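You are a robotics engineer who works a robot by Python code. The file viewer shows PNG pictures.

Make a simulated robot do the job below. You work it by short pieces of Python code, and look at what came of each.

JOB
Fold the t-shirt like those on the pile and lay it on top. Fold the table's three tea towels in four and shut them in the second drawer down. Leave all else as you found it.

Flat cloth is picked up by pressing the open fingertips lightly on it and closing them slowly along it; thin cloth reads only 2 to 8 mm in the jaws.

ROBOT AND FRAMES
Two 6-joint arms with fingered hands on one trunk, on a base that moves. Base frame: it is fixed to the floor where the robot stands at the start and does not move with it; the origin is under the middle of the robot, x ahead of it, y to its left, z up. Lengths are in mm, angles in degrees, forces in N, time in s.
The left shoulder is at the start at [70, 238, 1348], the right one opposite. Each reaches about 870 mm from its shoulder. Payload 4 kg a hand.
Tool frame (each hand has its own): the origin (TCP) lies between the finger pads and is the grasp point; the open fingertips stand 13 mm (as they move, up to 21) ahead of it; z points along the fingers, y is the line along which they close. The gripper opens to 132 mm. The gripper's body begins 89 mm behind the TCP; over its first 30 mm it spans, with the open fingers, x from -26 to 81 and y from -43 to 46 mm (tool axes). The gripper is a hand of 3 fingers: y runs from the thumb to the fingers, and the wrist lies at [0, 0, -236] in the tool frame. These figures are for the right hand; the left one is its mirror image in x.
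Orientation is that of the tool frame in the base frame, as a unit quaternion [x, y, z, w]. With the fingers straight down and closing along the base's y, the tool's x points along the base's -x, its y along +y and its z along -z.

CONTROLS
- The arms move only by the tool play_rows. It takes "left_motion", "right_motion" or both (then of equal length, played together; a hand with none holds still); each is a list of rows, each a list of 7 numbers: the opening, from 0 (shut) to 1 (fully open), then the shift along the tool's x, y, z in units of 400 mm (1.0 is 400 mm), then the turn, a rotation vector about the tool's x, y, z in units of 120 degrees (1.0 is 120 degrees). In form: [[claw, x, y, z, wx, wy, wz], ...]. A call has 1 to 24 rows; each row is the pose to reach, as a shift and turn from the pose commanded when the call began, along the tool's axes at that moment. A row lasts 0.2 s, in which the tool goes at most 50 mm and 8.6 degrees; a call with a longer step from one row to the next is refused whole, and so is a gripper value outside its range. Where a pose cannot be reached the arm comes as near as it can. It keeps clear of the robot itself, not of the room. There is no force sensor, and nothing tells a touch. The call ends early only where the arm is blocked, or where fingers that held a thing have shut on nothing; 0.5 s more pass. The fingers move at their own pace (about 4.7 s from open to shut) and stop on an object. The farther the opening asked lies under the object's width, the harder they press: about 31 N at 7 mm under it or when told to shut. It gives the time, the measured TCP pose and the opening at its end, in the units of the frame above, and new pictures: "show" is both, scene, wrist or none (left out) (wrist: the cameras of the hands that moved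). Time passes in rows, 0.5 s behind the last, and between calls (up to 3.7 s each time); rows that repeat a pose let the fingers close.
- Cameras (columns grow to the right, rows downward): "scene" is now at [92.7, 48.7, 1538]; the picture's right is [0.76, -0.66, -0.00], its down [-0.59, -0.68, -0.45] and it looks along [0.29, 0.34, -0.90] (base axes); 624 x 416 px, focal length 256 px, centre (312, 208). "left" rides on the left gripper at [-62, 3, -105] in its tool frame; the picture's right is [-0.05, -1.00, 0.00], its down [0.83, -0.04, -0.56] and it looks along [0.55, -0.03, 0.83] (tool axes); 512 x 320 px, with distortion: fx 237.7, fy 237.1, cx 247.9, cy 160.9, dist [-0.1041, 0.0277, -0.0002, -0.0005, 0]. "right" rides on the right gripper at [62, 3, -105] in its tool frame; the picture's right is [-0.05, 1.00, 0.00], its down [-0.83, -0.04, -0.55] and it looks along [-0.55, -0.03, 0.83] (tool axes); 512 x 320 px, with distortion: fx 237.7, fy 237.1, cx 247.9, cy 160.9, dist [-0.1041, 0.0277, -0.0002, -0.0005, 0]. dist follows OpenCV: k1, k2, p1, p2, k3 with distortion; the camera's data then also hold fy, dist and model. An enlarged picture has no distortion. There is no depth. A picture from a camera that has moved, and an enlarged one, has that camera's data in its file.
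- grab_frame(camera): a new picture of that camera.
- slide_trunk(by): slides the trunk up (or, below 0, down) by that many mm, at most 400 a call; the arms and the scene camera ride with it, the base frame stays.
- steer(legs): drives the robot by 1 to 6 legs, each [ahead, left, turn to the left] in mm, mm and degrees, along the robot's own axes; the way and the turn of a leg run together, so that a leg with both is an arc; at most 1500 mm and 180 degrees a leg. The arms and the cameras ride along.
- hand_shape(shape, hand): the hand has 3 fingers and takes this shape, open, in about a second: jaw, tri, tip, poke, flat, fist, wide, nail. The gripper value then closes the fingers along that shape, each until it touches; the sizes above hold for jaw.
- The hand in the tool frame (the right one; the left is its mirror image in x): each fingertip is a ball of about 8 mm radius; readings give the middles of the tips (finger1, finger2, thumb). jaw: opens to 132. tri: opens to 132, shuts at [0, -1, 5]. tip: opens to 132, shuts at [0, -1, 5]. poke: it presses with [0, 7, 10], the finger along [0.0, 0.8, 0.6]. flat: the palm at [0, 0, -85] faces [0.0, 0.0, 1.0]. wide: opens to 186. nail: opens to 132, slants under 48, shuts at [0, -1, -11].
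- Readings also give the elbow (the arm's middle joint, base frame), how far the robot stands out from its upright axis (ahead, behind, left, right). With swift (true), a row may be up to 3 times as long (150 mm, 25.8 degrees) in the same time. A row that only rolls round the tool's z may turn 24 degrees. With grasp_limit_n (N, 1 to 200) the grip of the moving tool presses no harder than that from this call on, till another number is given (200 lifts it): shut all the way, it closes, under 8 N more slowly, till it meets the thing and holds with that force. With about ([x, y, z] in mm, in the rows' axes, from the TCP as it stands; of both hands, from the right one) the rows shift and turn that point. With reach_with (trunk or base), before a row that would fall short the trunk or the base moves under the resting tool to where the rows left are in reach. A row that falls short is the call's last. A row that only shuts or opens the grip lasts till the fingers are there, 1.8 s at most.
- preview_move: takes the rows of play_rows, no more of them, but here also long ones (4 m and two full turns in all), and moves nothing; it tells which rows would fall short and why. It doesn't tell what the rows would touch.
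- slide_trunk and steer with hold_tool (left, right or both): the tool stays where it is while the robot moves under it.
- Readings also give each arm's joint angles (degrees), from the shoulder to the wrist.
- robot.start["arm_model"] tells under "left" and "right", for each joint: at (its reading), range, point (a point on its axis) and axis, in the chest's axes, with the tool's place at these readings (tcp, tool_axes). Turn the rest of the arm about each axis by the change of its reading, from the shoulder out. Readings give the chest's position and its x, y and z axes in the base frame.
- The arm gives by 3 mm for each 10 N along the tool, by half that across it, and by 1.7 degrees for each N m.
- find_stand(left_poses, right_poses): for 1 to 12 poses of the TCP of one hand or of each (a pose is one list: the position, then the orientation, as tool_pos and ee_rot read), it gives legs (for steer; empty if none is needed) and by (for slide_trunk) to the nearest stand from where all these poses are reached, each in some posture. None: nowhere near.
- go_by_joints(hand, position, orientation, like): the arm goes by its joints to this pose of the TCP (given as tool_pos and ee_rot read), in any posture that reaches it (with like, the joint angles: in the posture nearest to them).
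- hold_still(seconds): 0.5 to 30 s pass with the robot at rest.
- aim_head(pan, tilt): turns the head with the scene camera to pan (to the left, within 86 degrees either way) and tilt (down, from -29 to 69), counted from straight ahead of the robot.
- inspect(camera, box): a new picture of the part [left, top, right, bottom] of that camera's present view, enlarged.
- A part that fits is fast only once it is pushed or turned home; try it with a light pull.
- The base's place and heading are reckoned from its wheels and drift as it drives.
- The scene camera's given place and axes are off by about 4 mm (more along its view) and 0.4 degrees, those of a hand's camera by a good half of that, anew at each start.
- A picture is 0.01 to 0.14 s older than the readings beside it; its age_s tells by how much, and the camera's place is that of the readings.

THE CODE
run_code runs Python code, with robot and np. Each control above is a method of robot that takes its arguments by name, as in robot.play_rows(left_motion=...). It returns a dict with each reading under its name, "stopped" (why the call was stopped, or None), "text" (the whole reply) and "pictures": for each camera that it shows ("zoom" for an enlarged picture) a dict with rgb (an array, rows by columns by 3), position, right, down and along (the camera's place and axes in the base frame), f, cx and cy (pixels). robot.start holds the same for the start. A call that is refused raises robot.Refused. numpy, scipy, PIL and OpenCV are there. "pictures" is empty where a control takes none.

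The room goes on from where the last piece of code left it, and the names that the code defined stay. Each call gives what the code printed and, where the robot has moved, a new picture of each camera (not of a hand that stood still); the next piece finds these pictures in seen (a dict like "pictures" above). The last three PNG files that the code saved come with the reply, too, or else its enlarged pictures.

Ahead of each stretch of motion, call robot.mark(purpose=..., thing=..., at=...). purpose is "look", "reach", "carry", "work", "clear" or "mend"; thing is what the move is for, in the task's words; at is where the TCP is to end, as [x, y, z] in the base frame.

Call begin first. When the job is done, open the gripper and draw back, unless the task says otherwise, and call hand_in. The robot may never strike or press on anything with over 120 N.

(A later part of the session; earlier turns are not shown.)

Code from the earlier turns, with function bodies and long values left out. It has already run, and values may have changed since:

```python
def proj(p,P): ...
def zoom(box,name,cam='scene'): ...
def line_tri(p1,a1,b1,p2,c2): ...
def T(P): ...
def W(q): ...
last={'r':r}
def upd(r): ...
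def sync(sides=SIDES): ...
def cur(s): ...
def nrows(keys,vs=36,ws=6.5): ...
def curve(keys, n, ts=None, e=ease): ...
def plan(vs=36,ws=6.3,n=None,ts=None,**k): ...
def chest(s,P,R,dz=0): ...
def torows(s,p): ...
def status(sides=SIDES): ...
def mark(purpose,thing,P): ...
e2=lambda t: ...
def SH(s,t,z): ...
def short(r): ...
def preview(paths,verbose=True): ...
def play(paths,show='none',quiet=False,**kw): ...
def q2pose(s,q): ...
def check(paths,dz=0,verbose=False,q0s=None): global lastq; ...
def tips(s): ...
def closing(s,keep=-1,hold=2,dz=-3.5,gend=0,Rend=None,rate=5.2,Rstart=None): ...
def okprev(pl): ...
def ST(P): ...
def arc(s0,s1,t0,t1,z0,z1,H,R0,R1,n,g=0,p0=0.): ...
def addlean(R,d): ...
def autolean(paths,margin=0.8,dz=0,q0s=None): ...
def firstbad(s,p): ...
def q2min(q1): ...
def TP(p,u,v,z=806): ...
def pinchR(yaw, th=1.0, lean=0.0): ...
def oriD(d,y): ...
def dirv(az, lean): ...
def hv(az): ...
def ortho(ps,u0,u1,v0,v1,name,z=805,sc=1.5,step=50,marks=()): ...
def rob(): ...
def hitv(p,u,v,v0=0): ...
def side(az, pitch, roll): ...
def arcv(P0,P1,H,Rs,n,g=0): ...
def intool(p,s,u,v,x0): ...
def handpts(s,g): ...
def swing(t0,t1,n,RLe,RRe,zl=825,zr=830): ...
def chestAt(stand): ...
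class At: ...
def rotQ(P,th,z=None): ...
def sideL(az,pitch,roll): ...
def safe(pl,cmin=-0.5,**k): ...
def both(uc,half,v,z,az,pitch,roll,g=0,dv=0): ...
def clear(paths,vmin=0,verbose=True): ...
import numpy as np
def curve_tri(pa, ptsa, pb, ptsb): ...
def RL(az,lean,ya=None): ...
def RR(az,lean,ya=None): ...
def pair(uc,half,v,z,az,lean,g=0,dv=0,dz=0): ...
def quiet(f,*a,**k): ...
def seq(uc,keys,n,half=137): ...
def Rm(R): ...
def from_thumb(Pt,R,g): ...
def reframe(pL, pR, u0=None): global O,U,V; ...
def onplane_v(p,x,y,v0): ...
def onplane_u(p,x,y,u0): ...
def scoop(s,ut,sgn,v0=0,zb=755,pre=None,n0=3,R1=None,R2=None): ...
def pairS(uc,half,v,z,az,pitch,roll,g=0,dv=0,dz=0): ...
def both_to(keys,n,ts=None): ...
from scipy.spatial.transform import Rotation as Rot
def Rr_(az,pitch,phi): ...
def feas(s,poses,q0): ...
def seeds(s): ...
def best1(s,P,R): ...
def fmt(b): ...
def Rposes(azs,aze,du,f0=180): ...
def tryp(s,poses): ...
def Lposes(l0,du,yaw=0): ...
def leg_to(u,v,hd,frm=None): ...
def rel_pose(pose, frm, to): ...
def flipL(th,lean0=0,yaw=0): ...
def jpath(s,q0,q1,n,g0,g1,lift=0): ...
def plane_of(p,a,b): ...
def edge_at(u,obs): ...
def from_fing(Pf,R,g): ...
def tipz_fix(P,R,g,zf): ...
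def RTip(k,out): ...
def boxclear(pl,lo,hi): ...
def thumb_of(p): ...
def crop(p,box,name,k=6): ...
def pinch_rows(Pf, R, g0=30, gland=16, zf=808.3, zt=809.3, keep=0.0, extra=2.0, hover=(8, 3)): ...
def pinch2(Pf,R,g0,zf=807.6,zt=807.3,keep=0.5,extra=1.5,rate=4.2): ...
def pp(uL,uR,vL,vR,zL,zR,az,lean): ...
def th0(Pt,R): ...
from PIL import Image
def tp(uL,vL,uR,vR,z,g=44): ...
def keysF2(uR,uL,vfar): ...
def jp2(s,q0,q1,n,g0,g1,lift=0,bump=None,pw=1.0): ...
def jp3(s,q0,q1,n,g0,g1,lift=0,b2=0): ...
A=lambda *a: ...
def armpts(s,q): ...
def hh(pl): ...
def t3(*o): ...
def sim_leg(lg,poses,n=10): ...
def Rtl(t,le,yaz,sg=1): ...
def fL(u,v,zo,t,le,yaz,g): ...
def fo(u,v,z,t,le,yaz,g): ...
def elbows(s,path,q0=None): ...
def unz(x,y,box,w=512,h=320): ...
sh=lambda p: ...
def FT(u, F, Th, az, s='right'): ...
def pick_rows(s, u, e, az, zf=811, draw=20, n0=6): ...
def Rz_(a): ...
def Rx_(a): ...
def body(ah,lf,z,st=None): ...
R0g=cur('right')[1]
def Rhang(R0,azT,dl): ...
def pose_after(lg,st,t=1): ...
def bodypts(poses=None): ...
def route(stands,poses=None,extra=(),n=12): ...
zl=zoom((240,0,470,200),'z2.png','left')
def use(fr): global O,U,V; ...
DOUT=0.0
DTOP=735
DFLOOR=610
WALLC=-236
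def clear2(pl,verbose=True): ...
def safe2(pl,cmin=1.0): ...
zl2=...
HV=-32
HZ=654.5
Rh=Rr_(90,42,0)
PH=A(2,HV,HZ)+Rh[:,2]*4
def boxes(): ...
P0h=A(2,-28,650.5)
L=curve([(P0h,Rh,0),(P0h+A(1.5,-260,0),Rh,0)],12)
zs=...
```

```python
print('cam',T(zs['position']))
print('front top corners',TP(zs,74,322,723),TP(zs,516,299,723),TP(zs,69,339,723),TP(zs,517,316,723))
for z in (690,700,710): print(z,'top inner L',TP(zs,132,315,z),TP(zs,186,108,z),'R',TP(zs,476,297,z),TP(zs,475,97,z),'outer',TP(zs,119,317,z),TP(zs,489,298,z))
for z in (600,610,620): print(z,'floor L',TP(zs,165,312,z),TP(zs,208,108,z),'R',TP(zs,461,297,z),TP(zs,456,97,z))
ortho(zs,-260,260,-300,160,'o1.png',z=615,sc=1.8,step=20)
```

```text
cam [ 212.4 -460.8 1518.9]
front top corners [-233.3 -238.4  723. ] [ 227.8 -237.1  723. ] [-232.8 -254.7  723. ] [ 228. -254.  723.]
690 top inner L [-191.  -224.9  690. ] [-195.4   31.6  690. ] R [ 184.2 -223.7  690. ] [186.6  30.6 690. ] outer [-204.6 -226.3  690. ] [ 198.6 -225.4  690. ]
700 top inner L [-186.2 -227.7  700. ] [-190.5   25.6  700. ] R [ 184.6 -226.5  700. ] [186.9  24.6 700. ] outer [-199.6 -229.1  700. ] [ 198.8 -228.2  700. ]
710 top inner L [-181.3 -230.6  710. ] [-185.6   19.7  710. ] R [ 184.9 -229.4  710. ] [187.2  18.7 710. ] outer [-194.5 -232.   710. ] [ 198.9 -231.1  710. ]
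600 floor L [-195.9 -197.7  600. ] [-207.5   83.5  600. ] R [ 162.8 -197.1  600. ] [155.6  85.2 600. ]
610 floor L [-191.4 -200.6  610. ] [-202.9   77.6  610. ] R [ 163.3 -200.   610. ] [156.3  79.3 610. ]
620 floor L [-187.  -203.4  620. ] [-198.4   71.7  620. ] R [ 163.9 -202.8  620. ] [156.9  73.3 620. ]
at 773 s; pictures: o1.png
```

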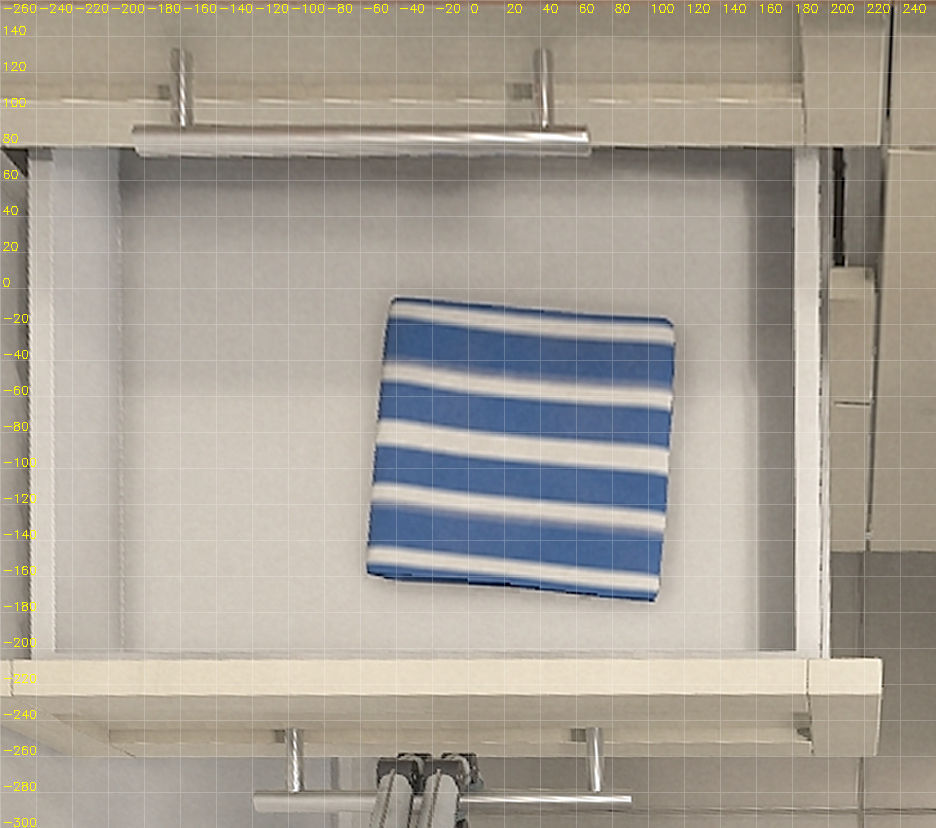

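```python
DFLOOR=617;DTOP=698;DL=-187;DR=187
P1h=A(2.5,-288,648.5); Rh2=Rr_(90,55,0)
L=curve([(P1h,Rh,0),(P1h+A(0.5,-70,-0.3),Rh2,0)],6)
print(check({'left':curve([(P1h,Rh,0),(P1h+A(1,-150,0),Rh2,0)],8)}),okprev({'left':curve([(P1h,Rh,0),(P1h+A(1,-150,0),Rh2,0)],8)}))
if check({'left':L}) and okprev({'left':L}):
    r=play({'left':L},show='wrist')
```

```text
left n 8 err 0.0@1 body 3.2@7 step 23 2.0 min [-54.  -6.  86. -70.  -5.  13.] max [-39.  -4.  95. -17.  -2.  68.]
True True
left n 6 err 0.0@3 body 3.8@5 step 14 2.6 min [-45.  -5.  87. -48. -15.   6.] max [-38.  -4.  96.  -9.  -3.  45.]
left at [   1.9 -353.7  644.5] off [-1.1  4.3 -3.7] ang 0.4 gap 2.4 tips [[-11.9, 2.2, 1.8], [12.0, 2.2, 1.8], [-0.1, -5.6, 2.2]] q [-44.4, -4.9, 0.0, 94.6, -8.5, -14.8, 5.6]
t 774.7 chest z 1311.9
at 775 s; pictures: scene, left
```

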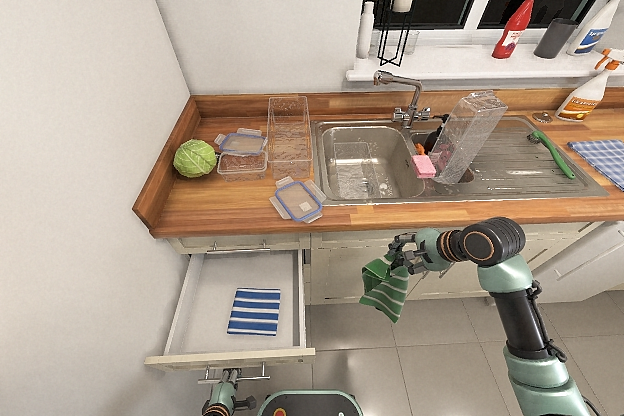

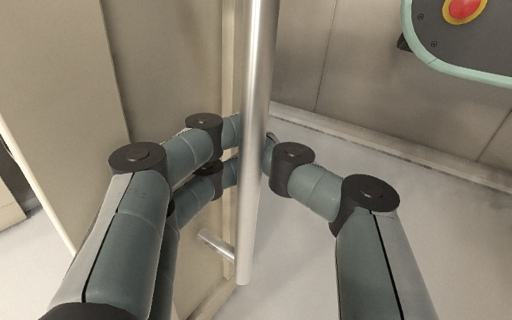

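```python
p=seen['scene']; print('front',TP(p,315,348,723))
c=cur('left')
L=curve([c,(c[0]+A(0,-55,-2),c[1],0)],6,e=lambda t:t)
r=play({'left':L},show='wrist')
```

```text
front [ 228.5 -303.9  723. ]
left at [   2.1 -408.8  643.9] off [-0.9  4.2 -2.3] ang 0.4 gap 2.0 tips [[-11.9, 2.2, 1.8], [12.0, 2.2, 1.8], [-0.5, -5.0, 1.5]] q [-50.8, -5.3, 0.0, 94.1, -11.9, -7.9, 8.7]
t 776.3 chest z 1311.9
at 776 s; pictures: scene, left
```

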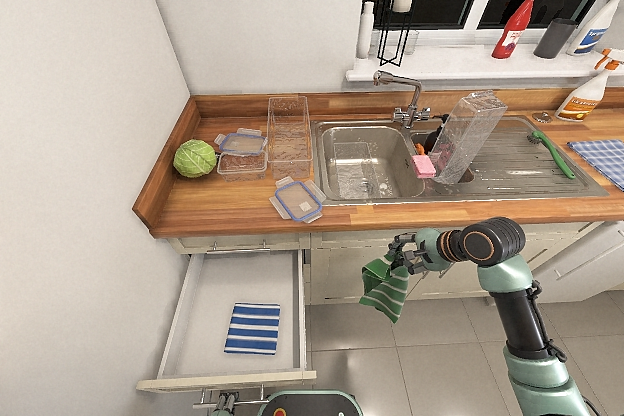

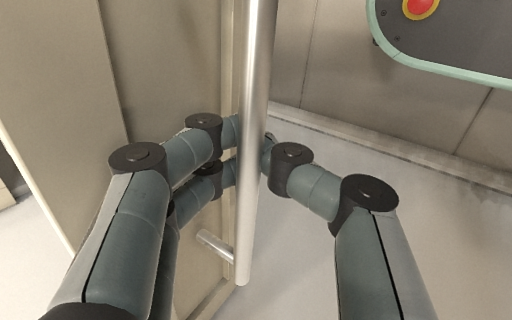

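```python
for k in range(2):
    c=cur('left')
    r=play({'left':curve([c,(c[0]+A(0,-14,0),c[1],0)],2,e=lambda t:t)},quiet=True)
    off=T(last['r']['left_tool_pos'])-cur('left')[0]; print(np.round(off,1))
    if r['bad'] or off[1]>6.5: break
zs=zoom((120,225,340,416),'z1.png'); print(TP(zs,555,355,723))
```

```text
[-0.9  5.1 -2.4]
[-0.9  5.6 -2.3]
[ 291.3 -398.6  723. ]
at 778 s; pictures: scene, left, z1.png
```

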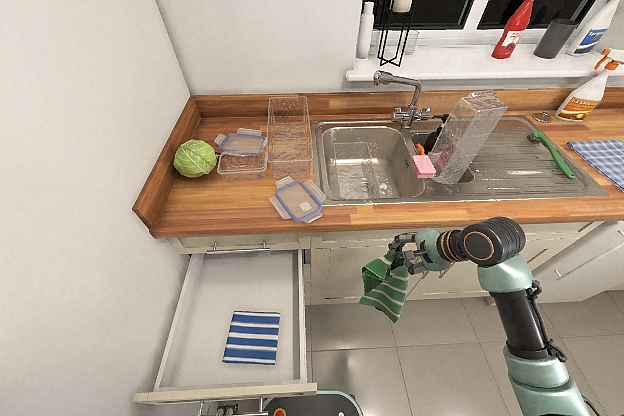

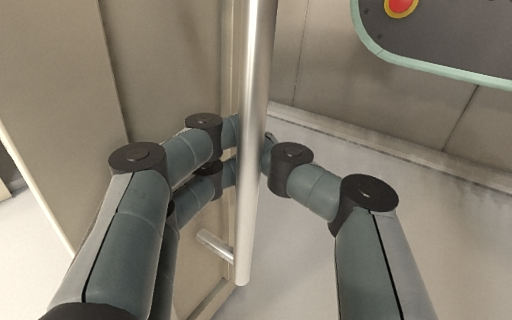

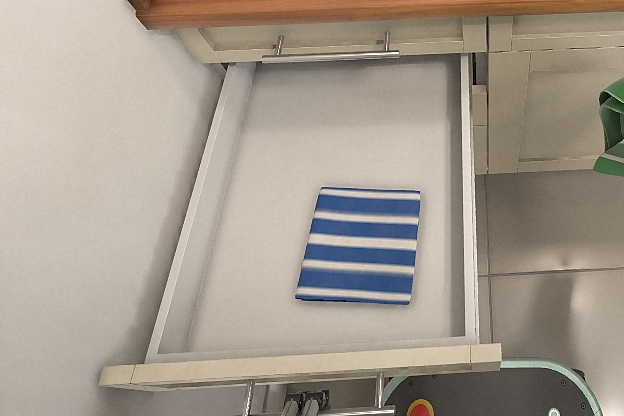

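```python
DOUT=407
zs2=zoom((345,230,435,330),'z1.png'); zr=zoom((80,0,310,225),'z3.png','right')
print('inner front wall',TP(zs,300,352,698),TP(zs,300,347,617),'blue',[np.round(TP(zs,x,y,630)) for x,y in [(296,297),(411,302),(420,191),(321,187)]])
```

```text
inner front wall [ -14.6 -379.2  698. ] [ -38.  -365.4  617. ] blue [array([ -50., -309.,  630.]), array([ 110., -322.,  630.]), array([ 117., -174.,  630.]), array([ -37., -161.,  630.])]
at 778 s; pictures: z1.png, z3.png
```

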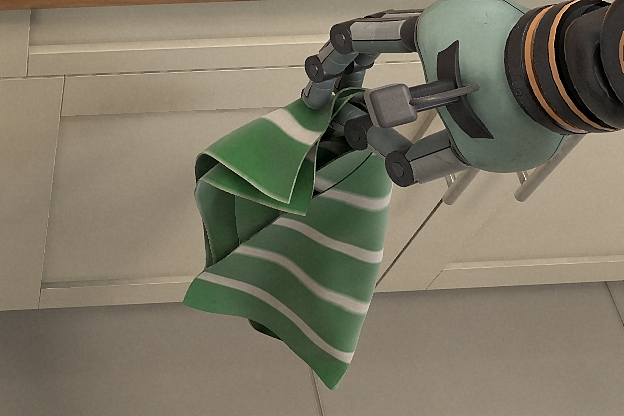

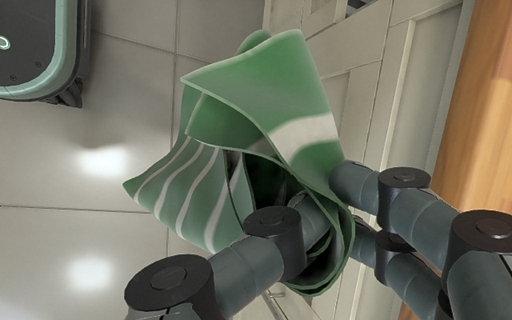

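```python
tot=0
for k in range(3):
    c=cur('left')
    L=curve([c,(c[0]+A(0,-13,0),c[1],0)],2,e=lambda t:t)
    if not okprev({'left':L}): break
    r=play({'left':L},quiet=True)
    off=T(last['r']['left_tool_pos'])-cur('left')[0]; print(np.round(off,1))
    if r['bad'] or off[1]>7.5: break
status(['left'])
```

```text
[-0.9  5.5 -2.2]
[-0.9  5.3 -2.3]
left hand would fall short: row 1, 2 (row 1: the arm can't take that pose from this posture; short by 3.0 mm and 0.0 degrees; another posture of the arm reaches the last pose; with reach_with the robot looks for a place from which the rows are in reach)
left fingertips at the last pose, as now bent (base frame): [[-153.0, 315.0, 646.0], [-156.0, 339.0, 646.0], [-161.0, 327.0, 643.0]]
left at [   2.1 -461.7  643.9] off [-0.9  5.3 -2.3] ang 0.6 gap 2.4 tips [[-11.9, 2.2, 1.8], [12.0, 2.2, 1.8], [-0.5, -5.0, 1.5]] q [-56.2, -5.3, 0.0, 92.6, -31.6, -1.6, 28.4]
t 779.4 chest z 1311.9
at 779 s; pictures: scene, left
```

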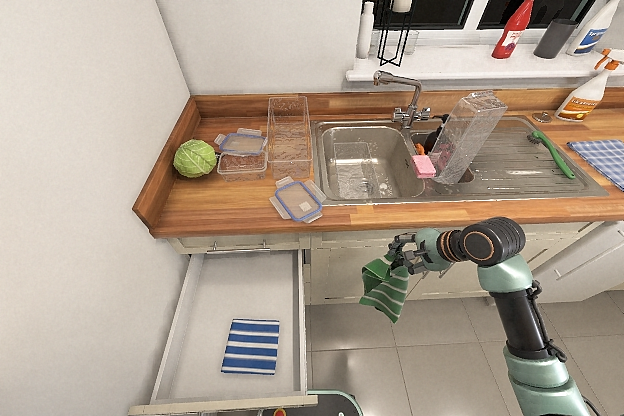

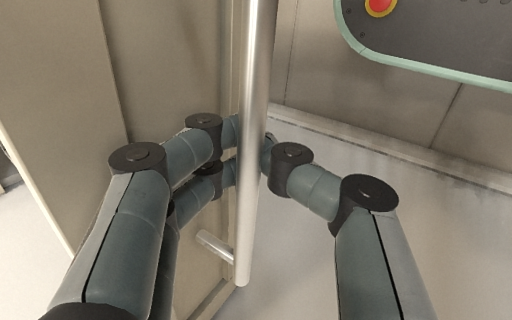

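```python
DOUT=433
c=cur('left'); Pm=T(last['r']['left_tool_pos']); Rq=Rr_(90,60,0)
L=[(c[0]+A(0,2,0),Rr_(90,56+i,0),g) for i,g in enumerate((6,11,16,21))]
L+=curve([L[-1],(c[0]+A(0,-12,32),Rr_(90,64,0),30),(c[0]+A(5,5,130),Rr_(80,66,0),40),(A(60,-330,850),Rr_(45,42,0),50),(A(125,-255,860),Rr_(18,25,0),56)],16)
print(safe2({'left':L},cmin=0.5)); print(boxclear({'left':L[4:]},(-100,-471,648),(104,-459,661)))
```

```text
left n 20 err 27.8@9 body 1.7@5 step 37 7.7 min [-66.  -7.  94. -26. -63. -85.] max [-29.  21. 135.  79.  -3.  22.]
clear2 {'left': ((8.1, 'front'), 'elbow-wall', 25)}
False
{'left': 2.4}
at 779 s; pictures: none, as the robot has not moved
```

```python
import itertools
best=None
for dv1,p1,dv2,p2,z2 in itertools.product((-6,-12),(60,66),(10,30,50),(66,76,84),(105,125)):
    L=[(c[0]+A(0,2,0),Rr_(90,56+i,0),g) for i,g in enumerate((6,11,16,21))]
    L+=curve([L[-1],(c[0]+A(0,dv1,32),Rr_(90,p1,0),28),(c[0]+A(0,dv2,z2),Rr_(85,p2,0),34),(A(50,-320,850),Rr_(45,50,0),50),(A(125,-255,860),Rr_(18,25,0),56)],18)
    w=feas('left',L,last['r']['left_joint angles'])[0]
    if w<0.3: continue
    cl=min(boxclear({'left':L},*boxes()['front'])['left'],boxclear({'left':L[4:]},(-100,-471,648),(104,-459,661))['left']+2)
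    sc_=min(w,cl)
    if best is None or sc_>best[0]: best=(sc_,w,cl,(dv1,p1,dv2,p2,z2),L)
print(best[:4] if best else None)
if best: L=best[4]; print(safe2({'left':L},cmin=0.5))
```

```text
(np.float64(1.1984477681932342), np.float64(1.1984477681932342), 1.6, (-12, 66, 50, 66, 105))
left n 22 err 0.0@4 body 1.2@7 step 35 7.2 min [-64.  -8.  94. -26. -63. -85.] max [-29.  22. 137.  79.  -3.  22.]
clear2 {'left': ((2.5, 'front'), 'elbow-wall', 20)}
True
at 779 s; pictures: scene
```

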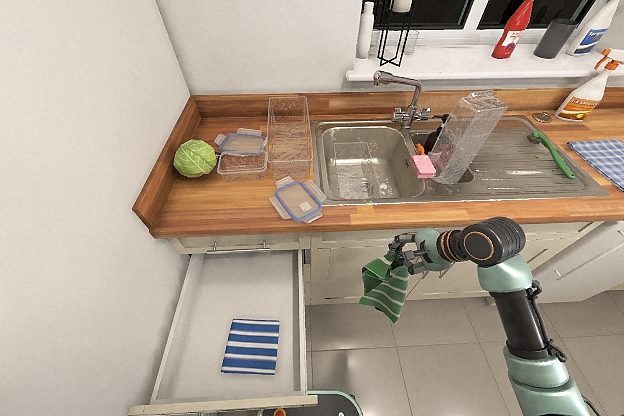

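```python
L=[(c[0]+A(0,2,0),Rr_(90,56+i,0),g) for i,g in enumerate((6,11,16,21))]
L+=curve([L[-1],(c[0]+A(0,-6,18),Rr_(90,62,0),26),(c[0]+A(0,-14,36),Rr_(90,64,0),30)],3,e=lambda t:t)
print(boxclear({'left':L[-1:]},(-100,-471,648),(104,-459,661)))
if safe2({'left':L},cmin=0.5):
    mark('clear','second drawer handle',L[-1][0])
    r=play({'left':L})
    if not r['bad']:
        mark('mend','green tea towel, slipped layers',(430,-330,850))
        lg=[float(x) for x in leg_to(440,-720,-2.5)]; print(lg)
        r=upd(robot.steer(legs=[lg])); sync(); print(r['stopped'],rob()); status()
```

```text
{'left': 19.0}
left n 7 err 0.0@6 body 1.5@6 step 13 2.0 min [-63.  -7.  94. -26. -18.  -1.] max [-57.  -6. 107.  -4.  -3.  22.]
clear2 {'left': ((8.1, 'front'), 'elbow-wall', 169)}
left at [   1.9 -480.8  682.5] off [-1.1  0.2  0.3] ang 0.2 gap 30.4 tips [[-11.9, 22.4, 5.2], [11.8, 21.4, 4.7], [0.3, -23.0, 3.5]] q [-63.2, -7.3, 0.0, 107.4, -4.1, -18.0, -1.3]
t 781.7 chest z 1311.9
[-117.51817886961302, -242.18932354378802, -0.020682558707676435]
None (np.float64(449.15231873158575), np.float64(-721.564929930667), np.float64(-2.7793174412923065))
left at [ 245.8 -611.5  682.7] off [0. 0. 0.] ang 0.0 gap 30.4 tips [[-11.9, 22.4, 5.2], [11.8, 21.4, 4.7], [0.3, -23.0, 3.5]] q [-63.1, -7.3, 0.0, 107.4, -4.1, -18.1, -1.2]
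right at [ 688.2 -287.3  960.4] off [0. 0. 0.] ang 0.0 gap 0.0 tips [[12.7, 7.2, 5.4], [-11.7, 6.8, 6.1], [0.2, -8.5, 5.2]] q [-2.8, 24.7, 0.0, 128.6, 42.1, -93.3, 1.9]
t 784.1 chest z 1311.9
at 785 s; pictures: scene, right, left
```

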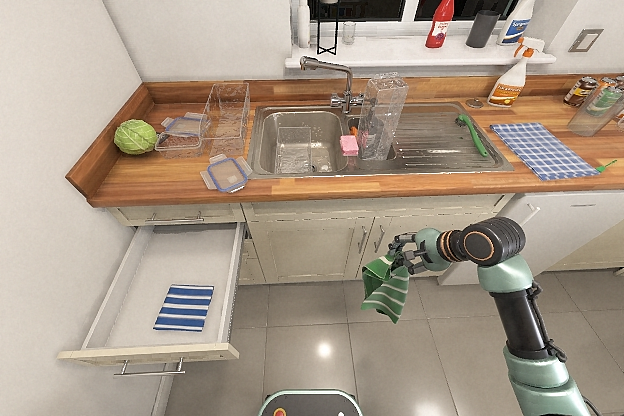

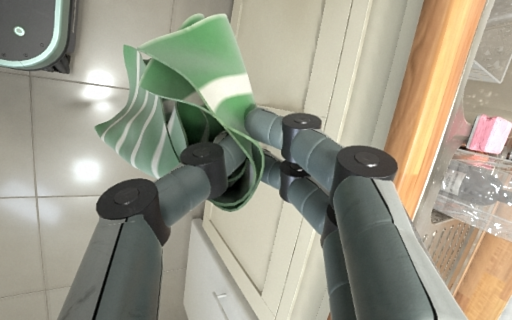

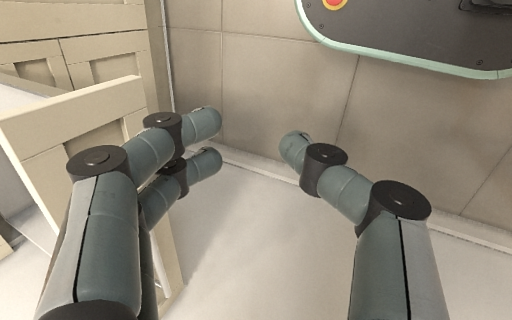

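```python
cL=cur('left');cR=cur('right');h0=rob()[2]
Rr=curve([cR,(body(490,-105,1015),Rz_(8)@Rhang(R0g,90+h0,20),0)],16)
RLs=Rz_(h0)@Rr_(15,15,0)
L=curve([cL,(body(190,200,770),Rz_(h0)@Rr_(70,55,0),36),(body(320,170,840),Rz_(h0)@Rr_(35,30,0),48),(body(390,110,850),RLs,56)],16)
pl={'left':L,'right':Rr}
print(safe2(pl),hh(pl))
```

```text
left n 16 err 0.0@5 body 2.7@0 step 29 7.2 min [-64.  -6.  90.   1. -73. -98.] max [-13.  29. 125.  94. -20.  -8.]
right n 16 err 0.0@2 body -3.7@15 step 10 0.9 min [  -2.  -13.  126.   13. -107.  -24.] max [  8.  23. 129.  41. -95.   1.]
clear2 {'left': ((76.5, 'front'), 'elbow-wall', 231), 'right': ((221.8, 'top'), 'elbow-wall', 798)}
False 231.4
at 785 s; pictures: none, as the robot has not moved
```

```python
zs2=zoom((345,230,435,330),'z1.png'); zr=zoom((80,0,310,225),'z3.png','right')
```

```text
at 789 s; pictures: z1.png, z3.png
```

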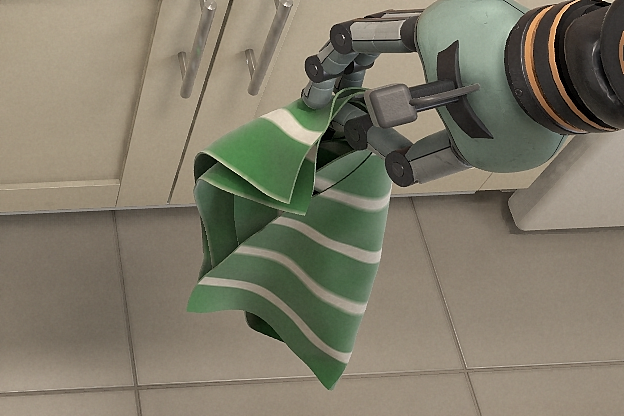

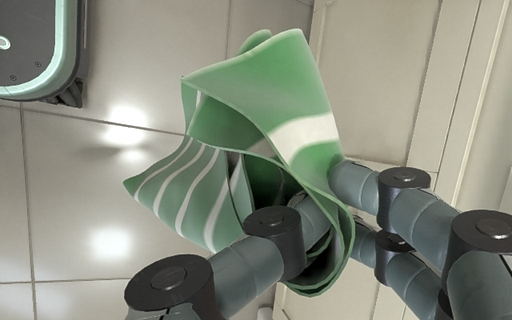

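```python
g_=cur('right')[0]
for nm,a,b in [('C34',(331,389),(123,182)),('left tip',(187,311),(182,79)),('stripe1 hem',(350,360),(134,196)),('stripe2 hem',(365,312),(156,213)),('stripe3 hem',(381,257),(181,235)),('stripe4 hem',(390,200),(212,251)),('C1',(290,203),(183,79)),('C2',(305,213),(187,134))]:
    p,e=t3((zs2,)+a,(zr,)+b); print(nm,p,np.round(p-g_),e)
```

```text
C34 [ 722.8 -376.7  693.8] [  35.  -89. -267.] [3.3 3.3]
left tip [ 619.7 -328.2  726.3] [ -68.  -41. -234.] [4. 4.]
stripe1 hem [ 730.7 -365.8  725.2] [  43.  -78. -235.] [2.4 2.4]
stripe2 hem [ 734.8 -347.3  769.6] [  47.  -60. -191.] [2.6 2.6]
stripe3 hem [ 735.1 -331.   827.3] [  47.  -44. -133.] [3.3 3.3]
stripe4 hem [ 725.  -319.4  891.3] [ 37. -32. -69.] [2.5 2.5]
C1 [ 646.9 -338.6  934. ] [-41. -51. -26.] [2. 2.]
C2 [ 664.4 -334.1  907. ] [-24. -47. -53.] [3.3 3.3]
at 789 s; pictures: none, as the robot has not moved
```

```python
Rr=curve([cR,(body(500,-135,1015),Rz_(6)@Rhang(R0g,90+h0,20),0)],16)
L=curve([cL,(body(190,200,770),Rz_(h0)@Rr_(70,55,0),36),(body(320,170,840),Rz_(h0)@Rr_(35,30,0),48),(body(420,90,850),Rz_(h0)@Rr_(18,12,0),56)],16)
pl={'left':L,'right':Rr}
if safe2(pl):
    r=play(pl,show='wrist')
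```

```text
left n 16 err 0.0@5 body 2.7@0 step 29 7.2 min [ -64.   -6.   86.    1.  -71. -100.] max [ -9.  29. 125.  93. -20.  -8.]
right n 16 err 0.0@5 body 6.1@15 step 9 0.8 min [  -2.   -3.  125.   22. -105.  -17.] max [ 10.  23. 128.  41. -94.   1.]
clear2 {'left': ((77.8, 'front'), 'elbow-wall', 229), 'right': ((214.5, 'top'), 'elbow-wall', 852)}
left at [ 378.8 -297.6  849.1] off [-0.8  0.1 -0.9] ang 0.4 gap 55.6 tips [[-12.2, 35.2, 4.9], [12.2, 36.6, 4.5], [-1.2, -35.3, 4.4]] q [-9.3, 11.4, 0.0, 86.3, 93.4, -70.9, -99.6]
right at [ 606.3 -227.9 1014.7] off [-1.9  0.8 -0.3] ang 0.4 gap 0.0 tips [[12.7, 7.2, 5.4], [-11.7, 6.8, 6.1], [0.2, -8.5, 5.2]] q [9.4, -3.5, 0.0, 125.9, 21.2, -105.4, -16.5]
t 792.3 chest z 1312.0
at 793 s; pictures: scene, right, left
```

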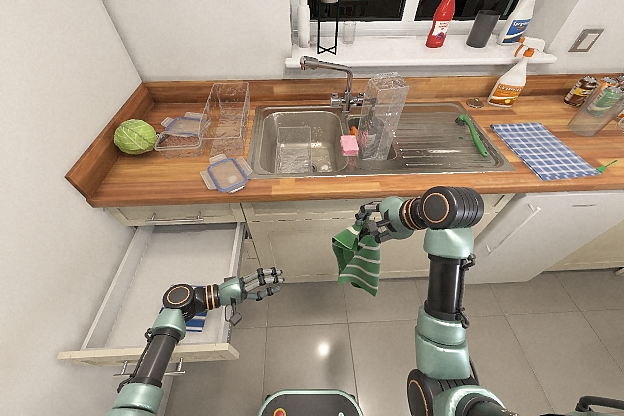

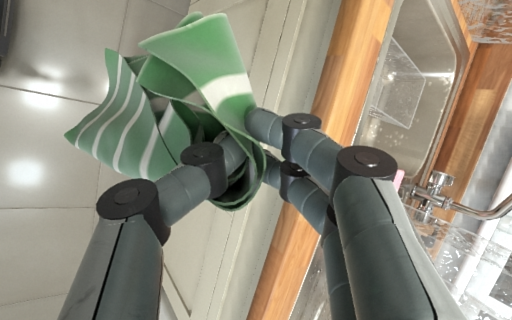

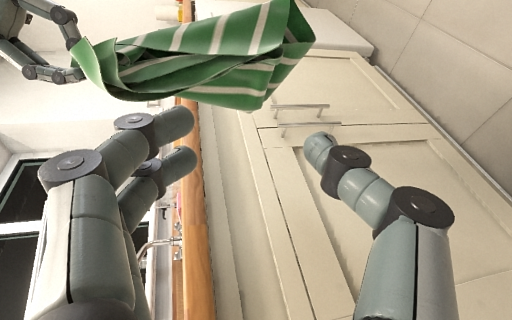

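```python
zl=zoom((40,0,330,125),'tmp.png','left')
Image.fromarray(np.rot90(zl['rgb'],-1)).resize((640,1024),Image.LANCZOS).save('z1.png')
zl3=zoom((60,15,200,110),'tmp.png','left')
Image.fromarray(np.rot90(zl3['rgb'],-1)).resize((560,896),Image.LANCZOS).save('z2.png')
zr=zoom((110,20,290,220),'z3.png','right')
```

```text
at 793 s; pictures: tmp.png, z2.png, z3.png
```

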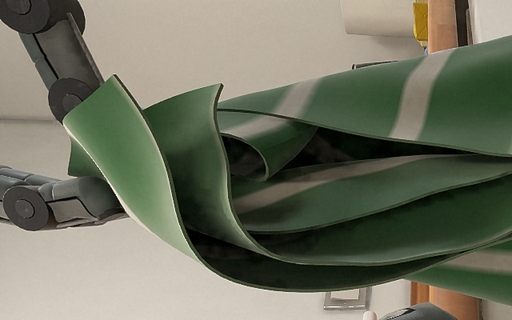

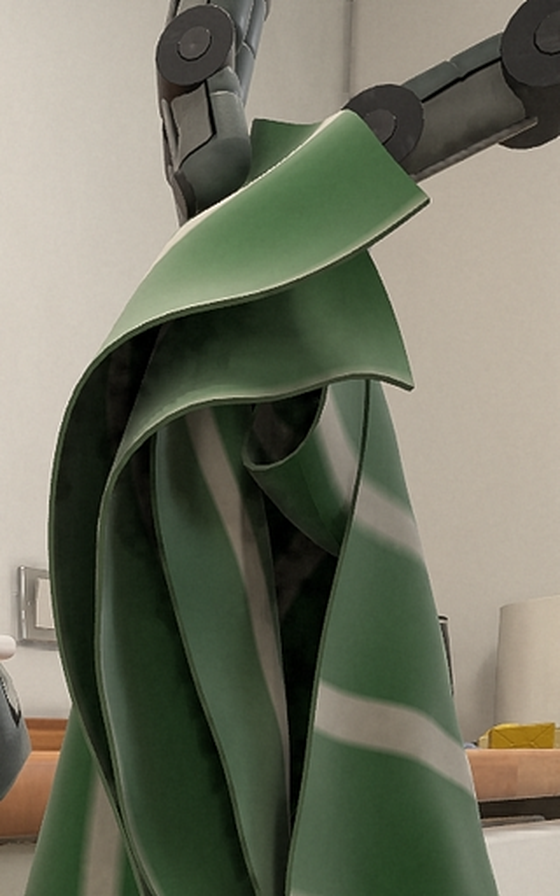

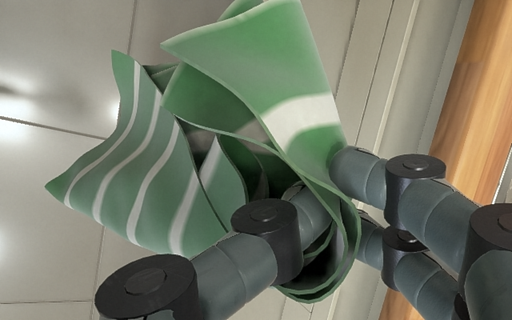

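View z1.png

```text
The path z1.png is not an absolute path, it should start with `/`. Maybe you meant /z1.png?
```

```python
Image.fromarray(np.rot90(zl['rgb'],-1)).resize((640,1024),Image.LANCZOS).save('a1.png')
zs2=zoom((320,195,410,305),'a2.png')
```

```text
at 793 s; pictures: a1.png, a2.png
```

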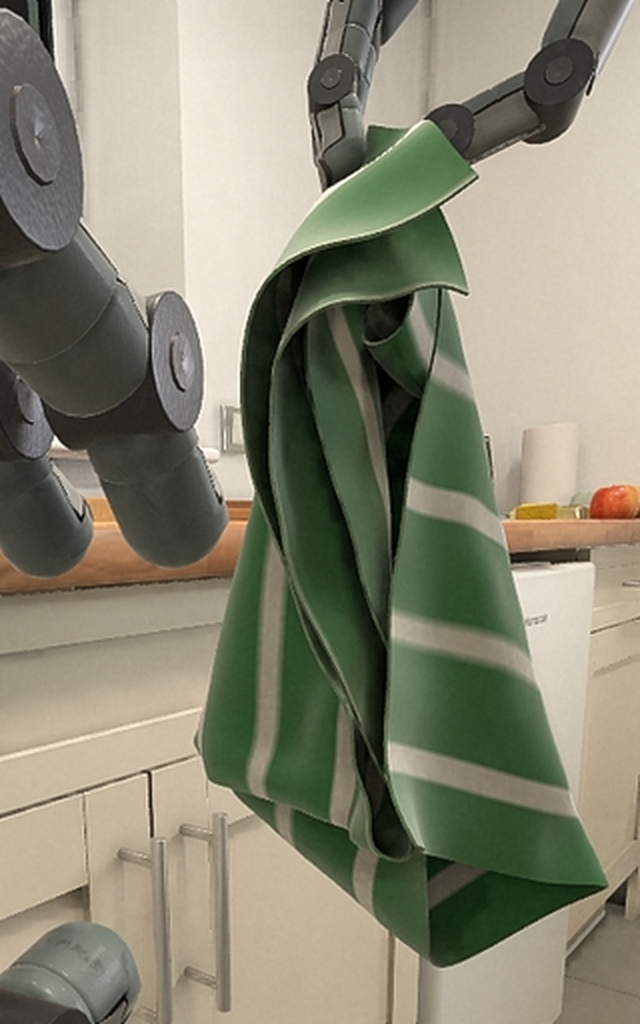

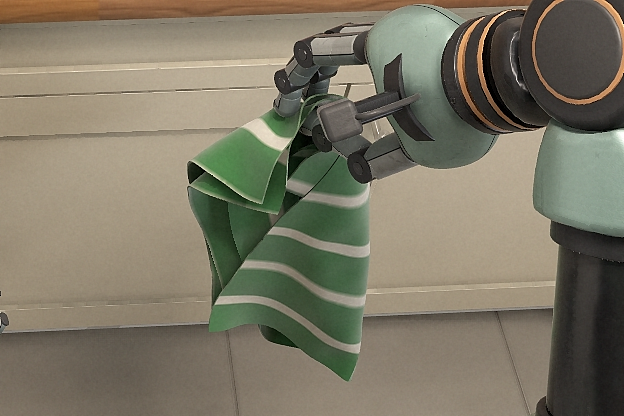

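```python
ur=lambda xr,yr:(yr/2,320-xr/2)
g_=cur('right')[0]
for nm,a,b,c_ in [('C4',(421,848),(209,331),(111,49)),('bend',(607,887),(350,381),(46,187)),('stripe1 hem',(388,755),(215,300),(132,58)),('stripe2 hem',(390,623),(244,264),None),('stripe3',(408,497),(270,231),None),('P34',(437,966),(265,338),None),('C1',(478,177),(263,203),(160,45)),('C2',(468,293),(279,213),(162,106))]:
    o=[(zl,)+ur(*a),(zs2,)+b]+([(zr,)+c_] if c_ else [])
    p,e=t3(*o); print(nm,p,np.round(p-g_),e)
```

```text
C4 [ 551.9 -276.   778.3] [ -56.  -47. -237.] [0.9 4.1 3.6]
bend [ 668.8 -304.5  734.2] [  61.  -76. -281.] [1.3 3.8 4.5]
stripe1 hem [ 555.8 -264.   808.1] [ -52.  -35. -207.] [1.2 4.3 5.2]
stripe2 hem [ 573.4 -253.3  851.8] [ -35.  -25. -163.] [0.9 0.9]
stripe3 [ 588.3 -251.2  895.9] [ -20.  -23. -119.] [1.6 1.6]
P34 [ 607.7 -256.   707.6] [  -1.  -27. -307.] [5.3 5.3]
C1 [ 569.5 -279.4  983. ] [-39. -51. -32.] [0.1 2.5 2.5]
C2 [ 585.3 -271.6  956.4] [-23. -43. -59.] [0.1 2.9 2.8]
at 793 s; pictures: none, as the robot has not moved
```

```python
print('side edge pt',t3((zl,)+ur(283,266),(zs2,189,163)),'hem pt',t3((zl,)+ur(430,120),(zs2,287,158)),'stripe end',t3((zs2,283,149),(zr,276,140)))
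cR=cur('right'); h0=rob()[2]
def Ry_(a): return Rot.from_rotvec([0,np.radians(a),0]).as_matrix()
qL=np.array(last['r']['left_joint angles']);qR=np.array(last['r']['right_joint angles'])
tip_rel=A(-37,-51,-32)
for ah,lf,z,yaw,roll in [(540,-70,1015,8,8),(580,-60,1015,5,10),(580,-70,1030,0,12),(620,-60,1030,0,10)]:
    Rn=Rz_(yaw)@Ry_(roll)@cR[1]; Pn=body(ah,lf,z)
    wr=feas('right',[(Pn,Rn,0)],qR)[0]
    tip=Pn+Rz_(yaw)@Ry_(roll)@tip_rel; o=[]
    for az,pit in ((15,-15),(30,-15),(40,-15)):
        d=A(np.cos(np.radians(az))*np.cos(np.radians(pit)),np.sin(np.radians(az))*np.cos(np.radians(pit)),-np.sin(np.radians(pit)))
        o.append(round(feas('left',[(tip+A(3,18,0),oriD(d,(-0.5,-0.15,0.85)),30)],qL)[0],1))
    print(ah,lf,z,yaw,roll,np.round(Pn),round(wr,1),o)
```

```text
side edge pt (array([ 527.9, -236.7,  965.6]), array([3.2, 3.2])) hem pt (array([ 582. , -260.3, 1009.3]), array([0.9, 0.9])) stripe end (array([ 588.8, -234.7,  978.5]), array([0.7, 0.7]))
540 -70 1015 8 8 [ 545. -186. 1015.] 1.0 [np.float64(0.9), np.float64(-4.4), np.float64(-9.6)]
580 -60 1015 5 10 [ 537. -145. 1015.] 1.0 [np.float64(3.5), np.float64(-1.1), np.float64(-5.7)]
580 -70 1030 0 12 [ 547. -146. 1030.] 1.8 [np.float64(2.8), np.float64(-2.1), np.float64(-7.0)]
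620 -60 1030 0 10 [ 539. -105. 1030.] 2.2 [np.float64(4.8), np.float64(0.4), np.float64(-3.9)]
at 793 s; pictures: none, as the robot has not moved
```

```python
Q=Rz_(5)@Ry_(10); Rn=Q@cR[1]; Pn=body(585,-62,1020)
tip=Pn+Q@tip_rel
def dvec(az,pit): return A(np.cos(np.radians(az))*np.cos(np.radians(pit)),np.sin(np.radians(az))*np.cos(np.radians(pit)),-np.sin(np.radians(pit)))
RgL=oriD(dvec(20,-12),(-0.45,-0.15,0.87))
pre=(tip+A(0,18,0)-RgL[:,2]*75,RgL,34)
cL=cur('left')
pl={'left':curve([cL,pre],9),'right':curve([cR,(Pn,Rn,0)],9)}
print(hh(pl),np.round(tip))
if safe2(pl):
    mark('mend','green tea towel, top corner',tip)
    r=play(pl,show='wrist')
    zl=zoom((130,0,370,200),'z2.png','left'); zr=zoom((110,0,300,200),'z3.png','right'); zs2=zoom((270,170,370,270),'z1.png')
```

```text
95.5 [ 502. -195.  995.]
left n 9 err 0.0@5 body 11.8@8 step 24 3.4 min [  -8.    2.   80.   94.  -71. -101.] max [  4.  11.  86. 108. -70. -99.]
right n 9 err 0.0@2 body 1.8@6 step 16 1.5 min [  10.   -8.  103.   23. -105.  -18.] max [ 23.  -3. 124.  27. -97. -16.]
clear2 {'left': ((129.3, 'front'), 'elbow-wall', 329), 'right': ((145.9, 'top'), 'elbow-wall', 826)}
left at [ 432.2 -202.1  978.7] off [-1.  -0.2 -0.6] ang 0.3 gap 33.6 tips [[-12.5, 24.7, 4.7], [12.0, 25.9, 5.4], [-0.9, -25.4, 3.4]] q [3.3, 2.6, 0.0, 80.7, 107.6, -69.8, -100.4]
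right at [ 538.4 -139.1 1019.1] off [-1.   1.2 -0.9] ang 0.2 gap 0.0 tips [[12.5, 7.2, 7.4], [-11.7, 6.8, 6.1], [0.2, -8.5, 5.2]] q [22.5, -8.5, 0.0, 103.3, 26.8, -96.8, -18.4]
t 796.0 chest z 1311.9
at 798 s; pictures: scene, right, left, z2.png, z3.png, z1.png
```

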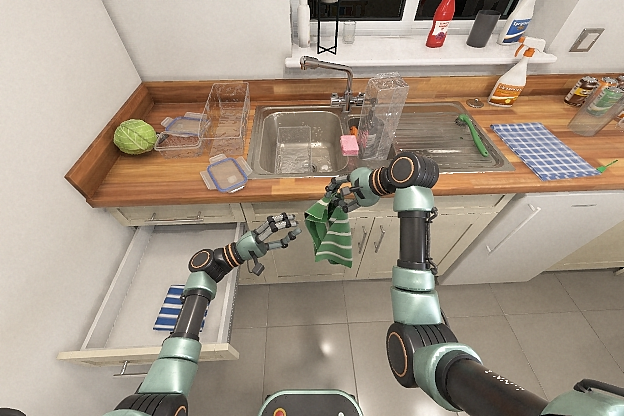

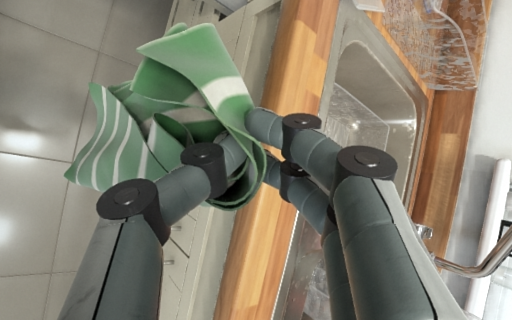

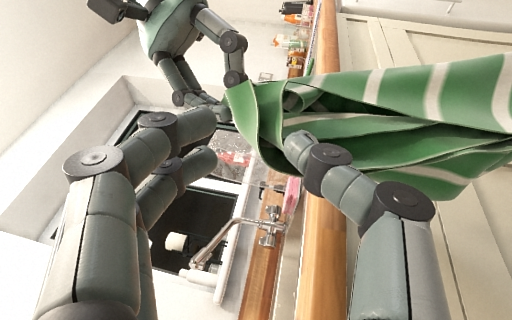

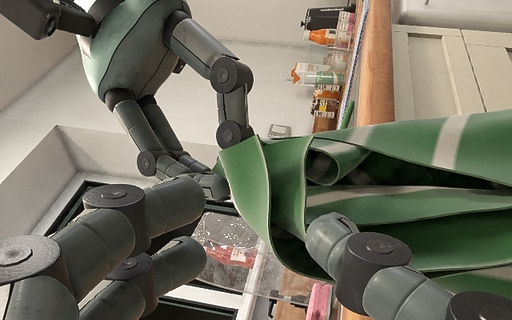

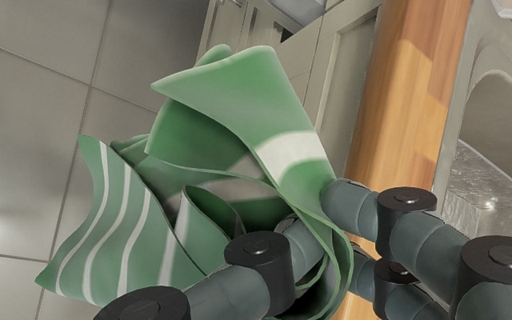

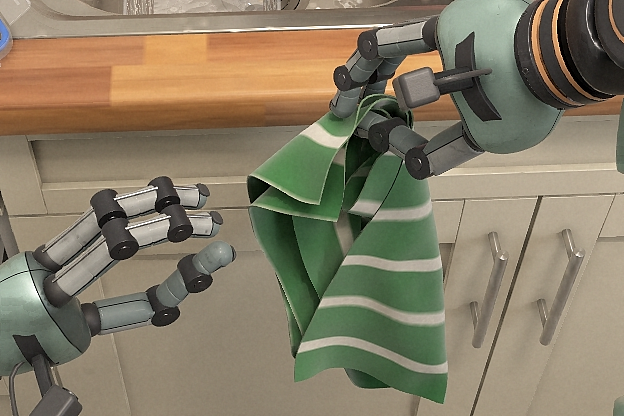

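```python
C1,e=t3((zl,258,135),(zr,151,85),(zs2,321,204));print('C1',C1,e, t3((zl,258,135),(zr,151,85)))
C2,e=t3((zl,312,135),(zr,146,152),(zs2,336,221));print('C2',C2,e)
E1=[T(line_tri(zr,(151,85),(250,47),zl,p)) for p in [(268,170),(270,200),(270,230)]];print('edge1',np.round(E1,1))
E2=[T(line_tri(zs2,(336,221),(258,203),zl,p)) for p in [(305,170),(305,200),(306,230)]];print('edge2',np.round(E2,1))
E1s=[T(line_tri(zs2,(321,204),(252,177),zl,p)) for p in [(268,170),(270,200),(270,230)]];print('edge1 scene',np.round(E1s,1))
H1=[T(line_tri(zr,(151,85),(240,137),zl,p)) for p in [(235,145),(218,152)]];print('hem1',np.round(H1,1))
print(tips('left'))
```

```text
C1 [ 503.  -194.2  992.6] [0.9 2.1 2.6] (array([ 503.1, -195.3,  991.4]), array([0.8, 0.8]))
C2 [ 516.3 -188.1  966.9] [0.8 3.4 4. ]
edge1 [[ 490.7 -184.6  984.2]
 [ 480.5 -175.1  981.1]
 [ 470.2 -165.4  978.8]]
edge2 [[ 498.5 -181.1  967.1]
 [ 484.7 -174.4  964.6]
 [ 471.6 -167.8  961.8]]
edge1 scene [[ 494.9 -181.1  984.9]
 [ 483.7 -172.   981.6]
 [ 471.9 -163.4  979.1]]
hem1 [[ 510.6 -181.6 1005.6]
 [ 516.1 -171.5 1017.3]]
[[ 435.9 -213.7 1004. ]
 [ 428.  -190.4 1005. ]
 [ 440.6 -200.3  954.5]]
at 798 s; pictures: none, as the robot has not moved
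```

```python
n_=A(-0.636,-0.357,0.679)
RgL=oriD(dvec(22,-28),n_)
cL=cur('left')
L=curve([cL,from_thumb((472,-191,959),RgL,32),from_thumb((489,-180,974.5),RgL,32),from_thumb((502,-170.5,989),RgL,32)],9)
pl={'left':L}
print(hh({'left':L,'right':[cur('right')]*len(L)}))
if safe2(pl):
    r=play(pl,show='wrist')
    zl=zoom((170,70,370,210),'z2.png','left'); zr=zoom((110,0,300,200),'z3.png','right'); zs2=zoom((280,170,360,245),'z1.png')
```

```text
34.8
left n 9 err 0.0@2 body 2.1@8 step 19 3.6 min [   4.   -7.   62.  110.  -77. -126.] max [  11.    2.   79.  122.  -70. -103.]
clear2 {'left': ((122.6, 'sideR'), 'elbow-wall', 381)}
left at [ 488.4 -178.4 1009. ] off [-0.4  0.  -0.1] ang 0.3 gap 32.0 tips [[-12.2, 23.6, 4.7], [11.5, 24.4, 5.2], [0.5, -25.3, 4.0]] q [10.9, -7.2, 0.0, 64.8, 118.2, -73.7, -122.2]
t 800.3 chest z 1311.9
at 801 s; pictures: scene, left, z2.png, z3.png, z1.png
```

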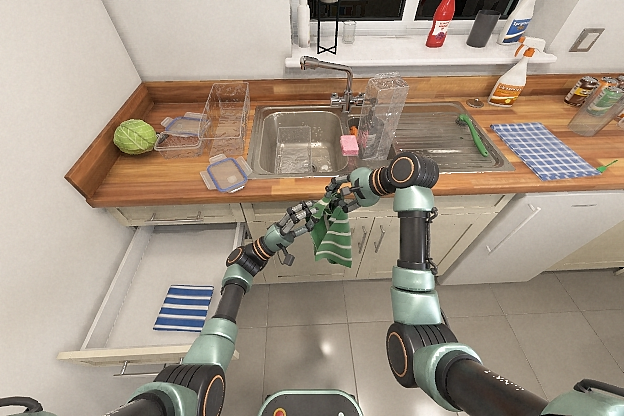

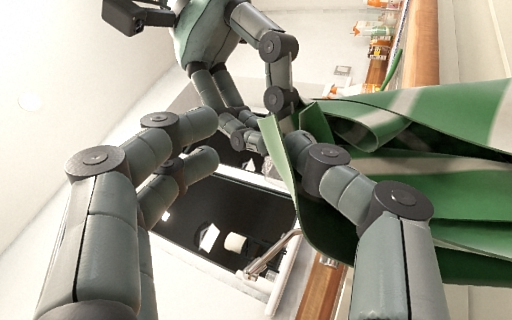

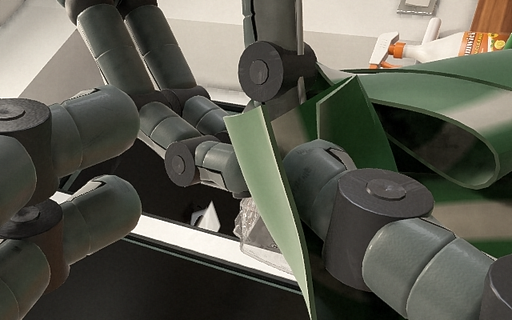

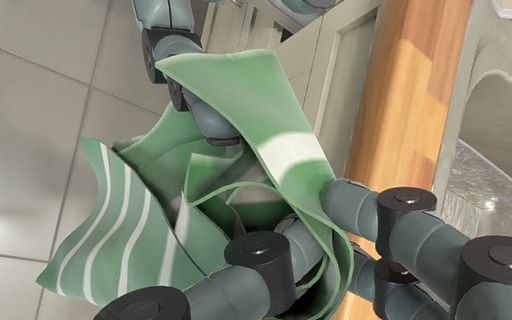

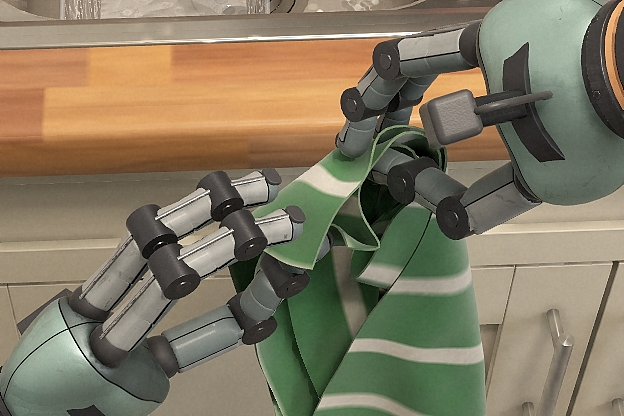

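```python
C1,e=t3((zl,224,117),(zr,155,63));print('C1',C1,e)
Ep=T(line_tri(zr,(155,63),(262,50),zl,(300,235))); Hp=T(line_tri(zs2,(313,269),(325,232),zr,(240,137)))
print(Ep,Hp)
s_=(Ep-C1)/np.linalg.norm(Ep-C1); h_=(Hp-C1)/np.linalg.norm(Hp-C1); nn_=np.cross(h_,s_); nn_/=np.linalg.norm(nn_)
print(s_,h_,nn_,s_@h_)
for t in tips('left'): print(np.round([(t-C1)@h_,(t-C1)@s_,(t-C1)@nn_],1))
c=cur('left'); fin=from_thumb(thumb_of(c),c[1],0); t=fin[0]+fin[1]@A(0,0,4); print('pinch point (h,s,n)',np.round([(t-C1)@h_,(t-C1)@s_,(t-C1)@nn_],1))
```

```text
C1 [ 497.9 -195.9 1002.2] [3.5 3.5]
[ 481.6 -177.6  983.4] [ 504.6 -160.8  980.8]
[-0.5  0.6 -0.6] [ 0.2  0.8 -0.5] [-0.3  0.5  0.8] 0.7280325033921728
[-14.9 -11.2  26.5]
[ 0.1  4.9 43.3]
[29.3 21.7  2.2]
pinch point (h,s,n) [22.2 16.6  8. ]
at 801 s; pictures: none, as the robot has not moved
```

```python
from PIL import ImageDraw
def dots(p,pts,name):
    im=Image.fromarray(p['rgb']).copy(); d=ImageDraw.Draw(im)
    for P,col in pts:
        x,y=proj(p,W(P))[:2]; d.ellipse([x-4,y-4,x+4,y+4],outline=col,width=2)
    im.save(name)
pts=[(t,'red'),(fin[0]+fin[1]@A(12,1,5),'blue'),(fin[0]+fin[1]@A(-12,1,5),'blue')]
dots(zs2,pts,'z1.png');dots(zr,pts,'z3.png');dots(zl,pts,'z2.png')
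```

```text
Traceback (most recent call last):
  File "code403", line 9, in <module>
    dots(zs2,pts,'z1.png');dots(zr,pts,'z3.png');dots(zl,pts,'z2.png')
    ~~~~^^^^^^^^^^^^^^^^^^
  File "code403", line 6, in dots
    x,y=proj(p,W(P))[:2]; d.ellipse([x-4,y-4,x+4,y+4],outline=col,width=2)
    ^^^
ValueError: not enough values to unpack (expected 2, got 1)
at 801 s; pictures: none, as the robot has not moved
```

```python
def dots(p,pts,name):
    im=Image.fromarray(p['rgb']).copy(); d=ImageDraw.Draw(im)
    for P,col in pts:
        x,y=np.ravel(proj(p,W(P)))[:2]; d.ellipse([x-4,y-4,x+4,y+4],outline=col,width=2)
    im.save(name)
dots(zs2,pts,'z1.png');dots(zr,pts,'z3.png');dots(zl,pts,'z2.png')
```

```text
at 801 s; pictures: z1.png, z3.png, z2.png
```

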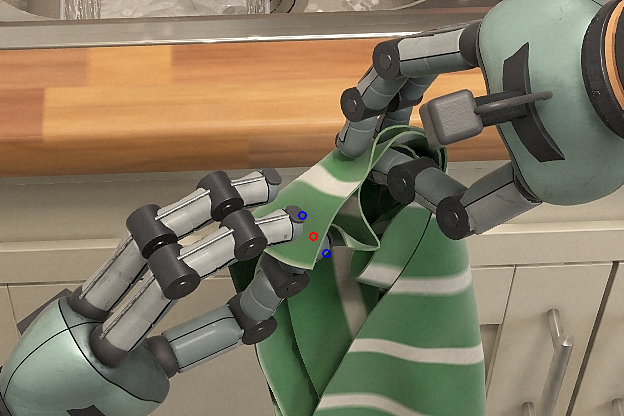

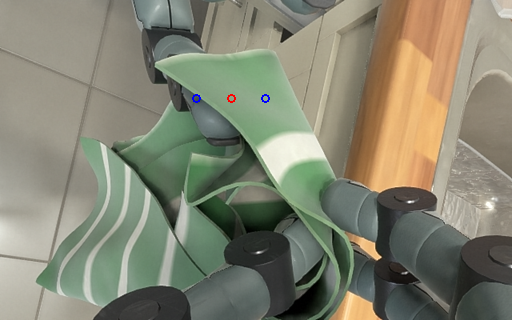

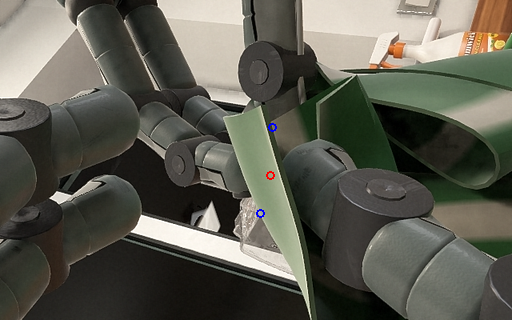

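```python
c=cur('left'); t0=thumb_of(c); t1=t0+A(-6.5,7.5,-4.5)
L=[from_thumb(t0+(t1-t0)*0.5+A(1,0.5,-1.5),c[1],30),from_thumb(t1+A(1,0.5,-1.5),c[1],25)]+[from_thumb(t1+n_*k,c[1],g) for g,k in ((20,0),(15,1),(10,2),(5,2),(0,2),(0,2),(0,2))]
print(hh({'left':L,'right':[cur('right')]*len(L)}))
if safe2({'left':L}):
    r=play({'left':L},show='wrist',grasp_limit_n=16)
    zl=zoom((170,70,370,210),'z2.png','left'); zr=zoom((110,0,300,200),'z3.png','right'); zs2=zoom((280,170,360,245),'z1.png')
```

```text
35.2
left n 9 err 0.0@0 body 2.6@0 step 7 0.0 min [  12.   -7.   56.  119.  -76. -127.] max [  15.   -6.   62.  120.  -74. -124.]
clear2 {'left': ((143.2, 'top'), 'elbow-wall', 431)}
left at [ 486.7 -168.1  991.5] off [-0.7 -0.6 -0.4] ang 0.1 gap 0.0 tips [[-12.1, 6.4, 7.0], [12.1, 7.3, 6.6], [0.3, -9.4, 6.2]] q [14.6, -6.5, 0.0, 56.5, 120.1, -75.9, -126.3]
t 803.5 chest z 1311.9
at 804 s; pictures: scene, left, z2.png, z3.png, z1.png
```

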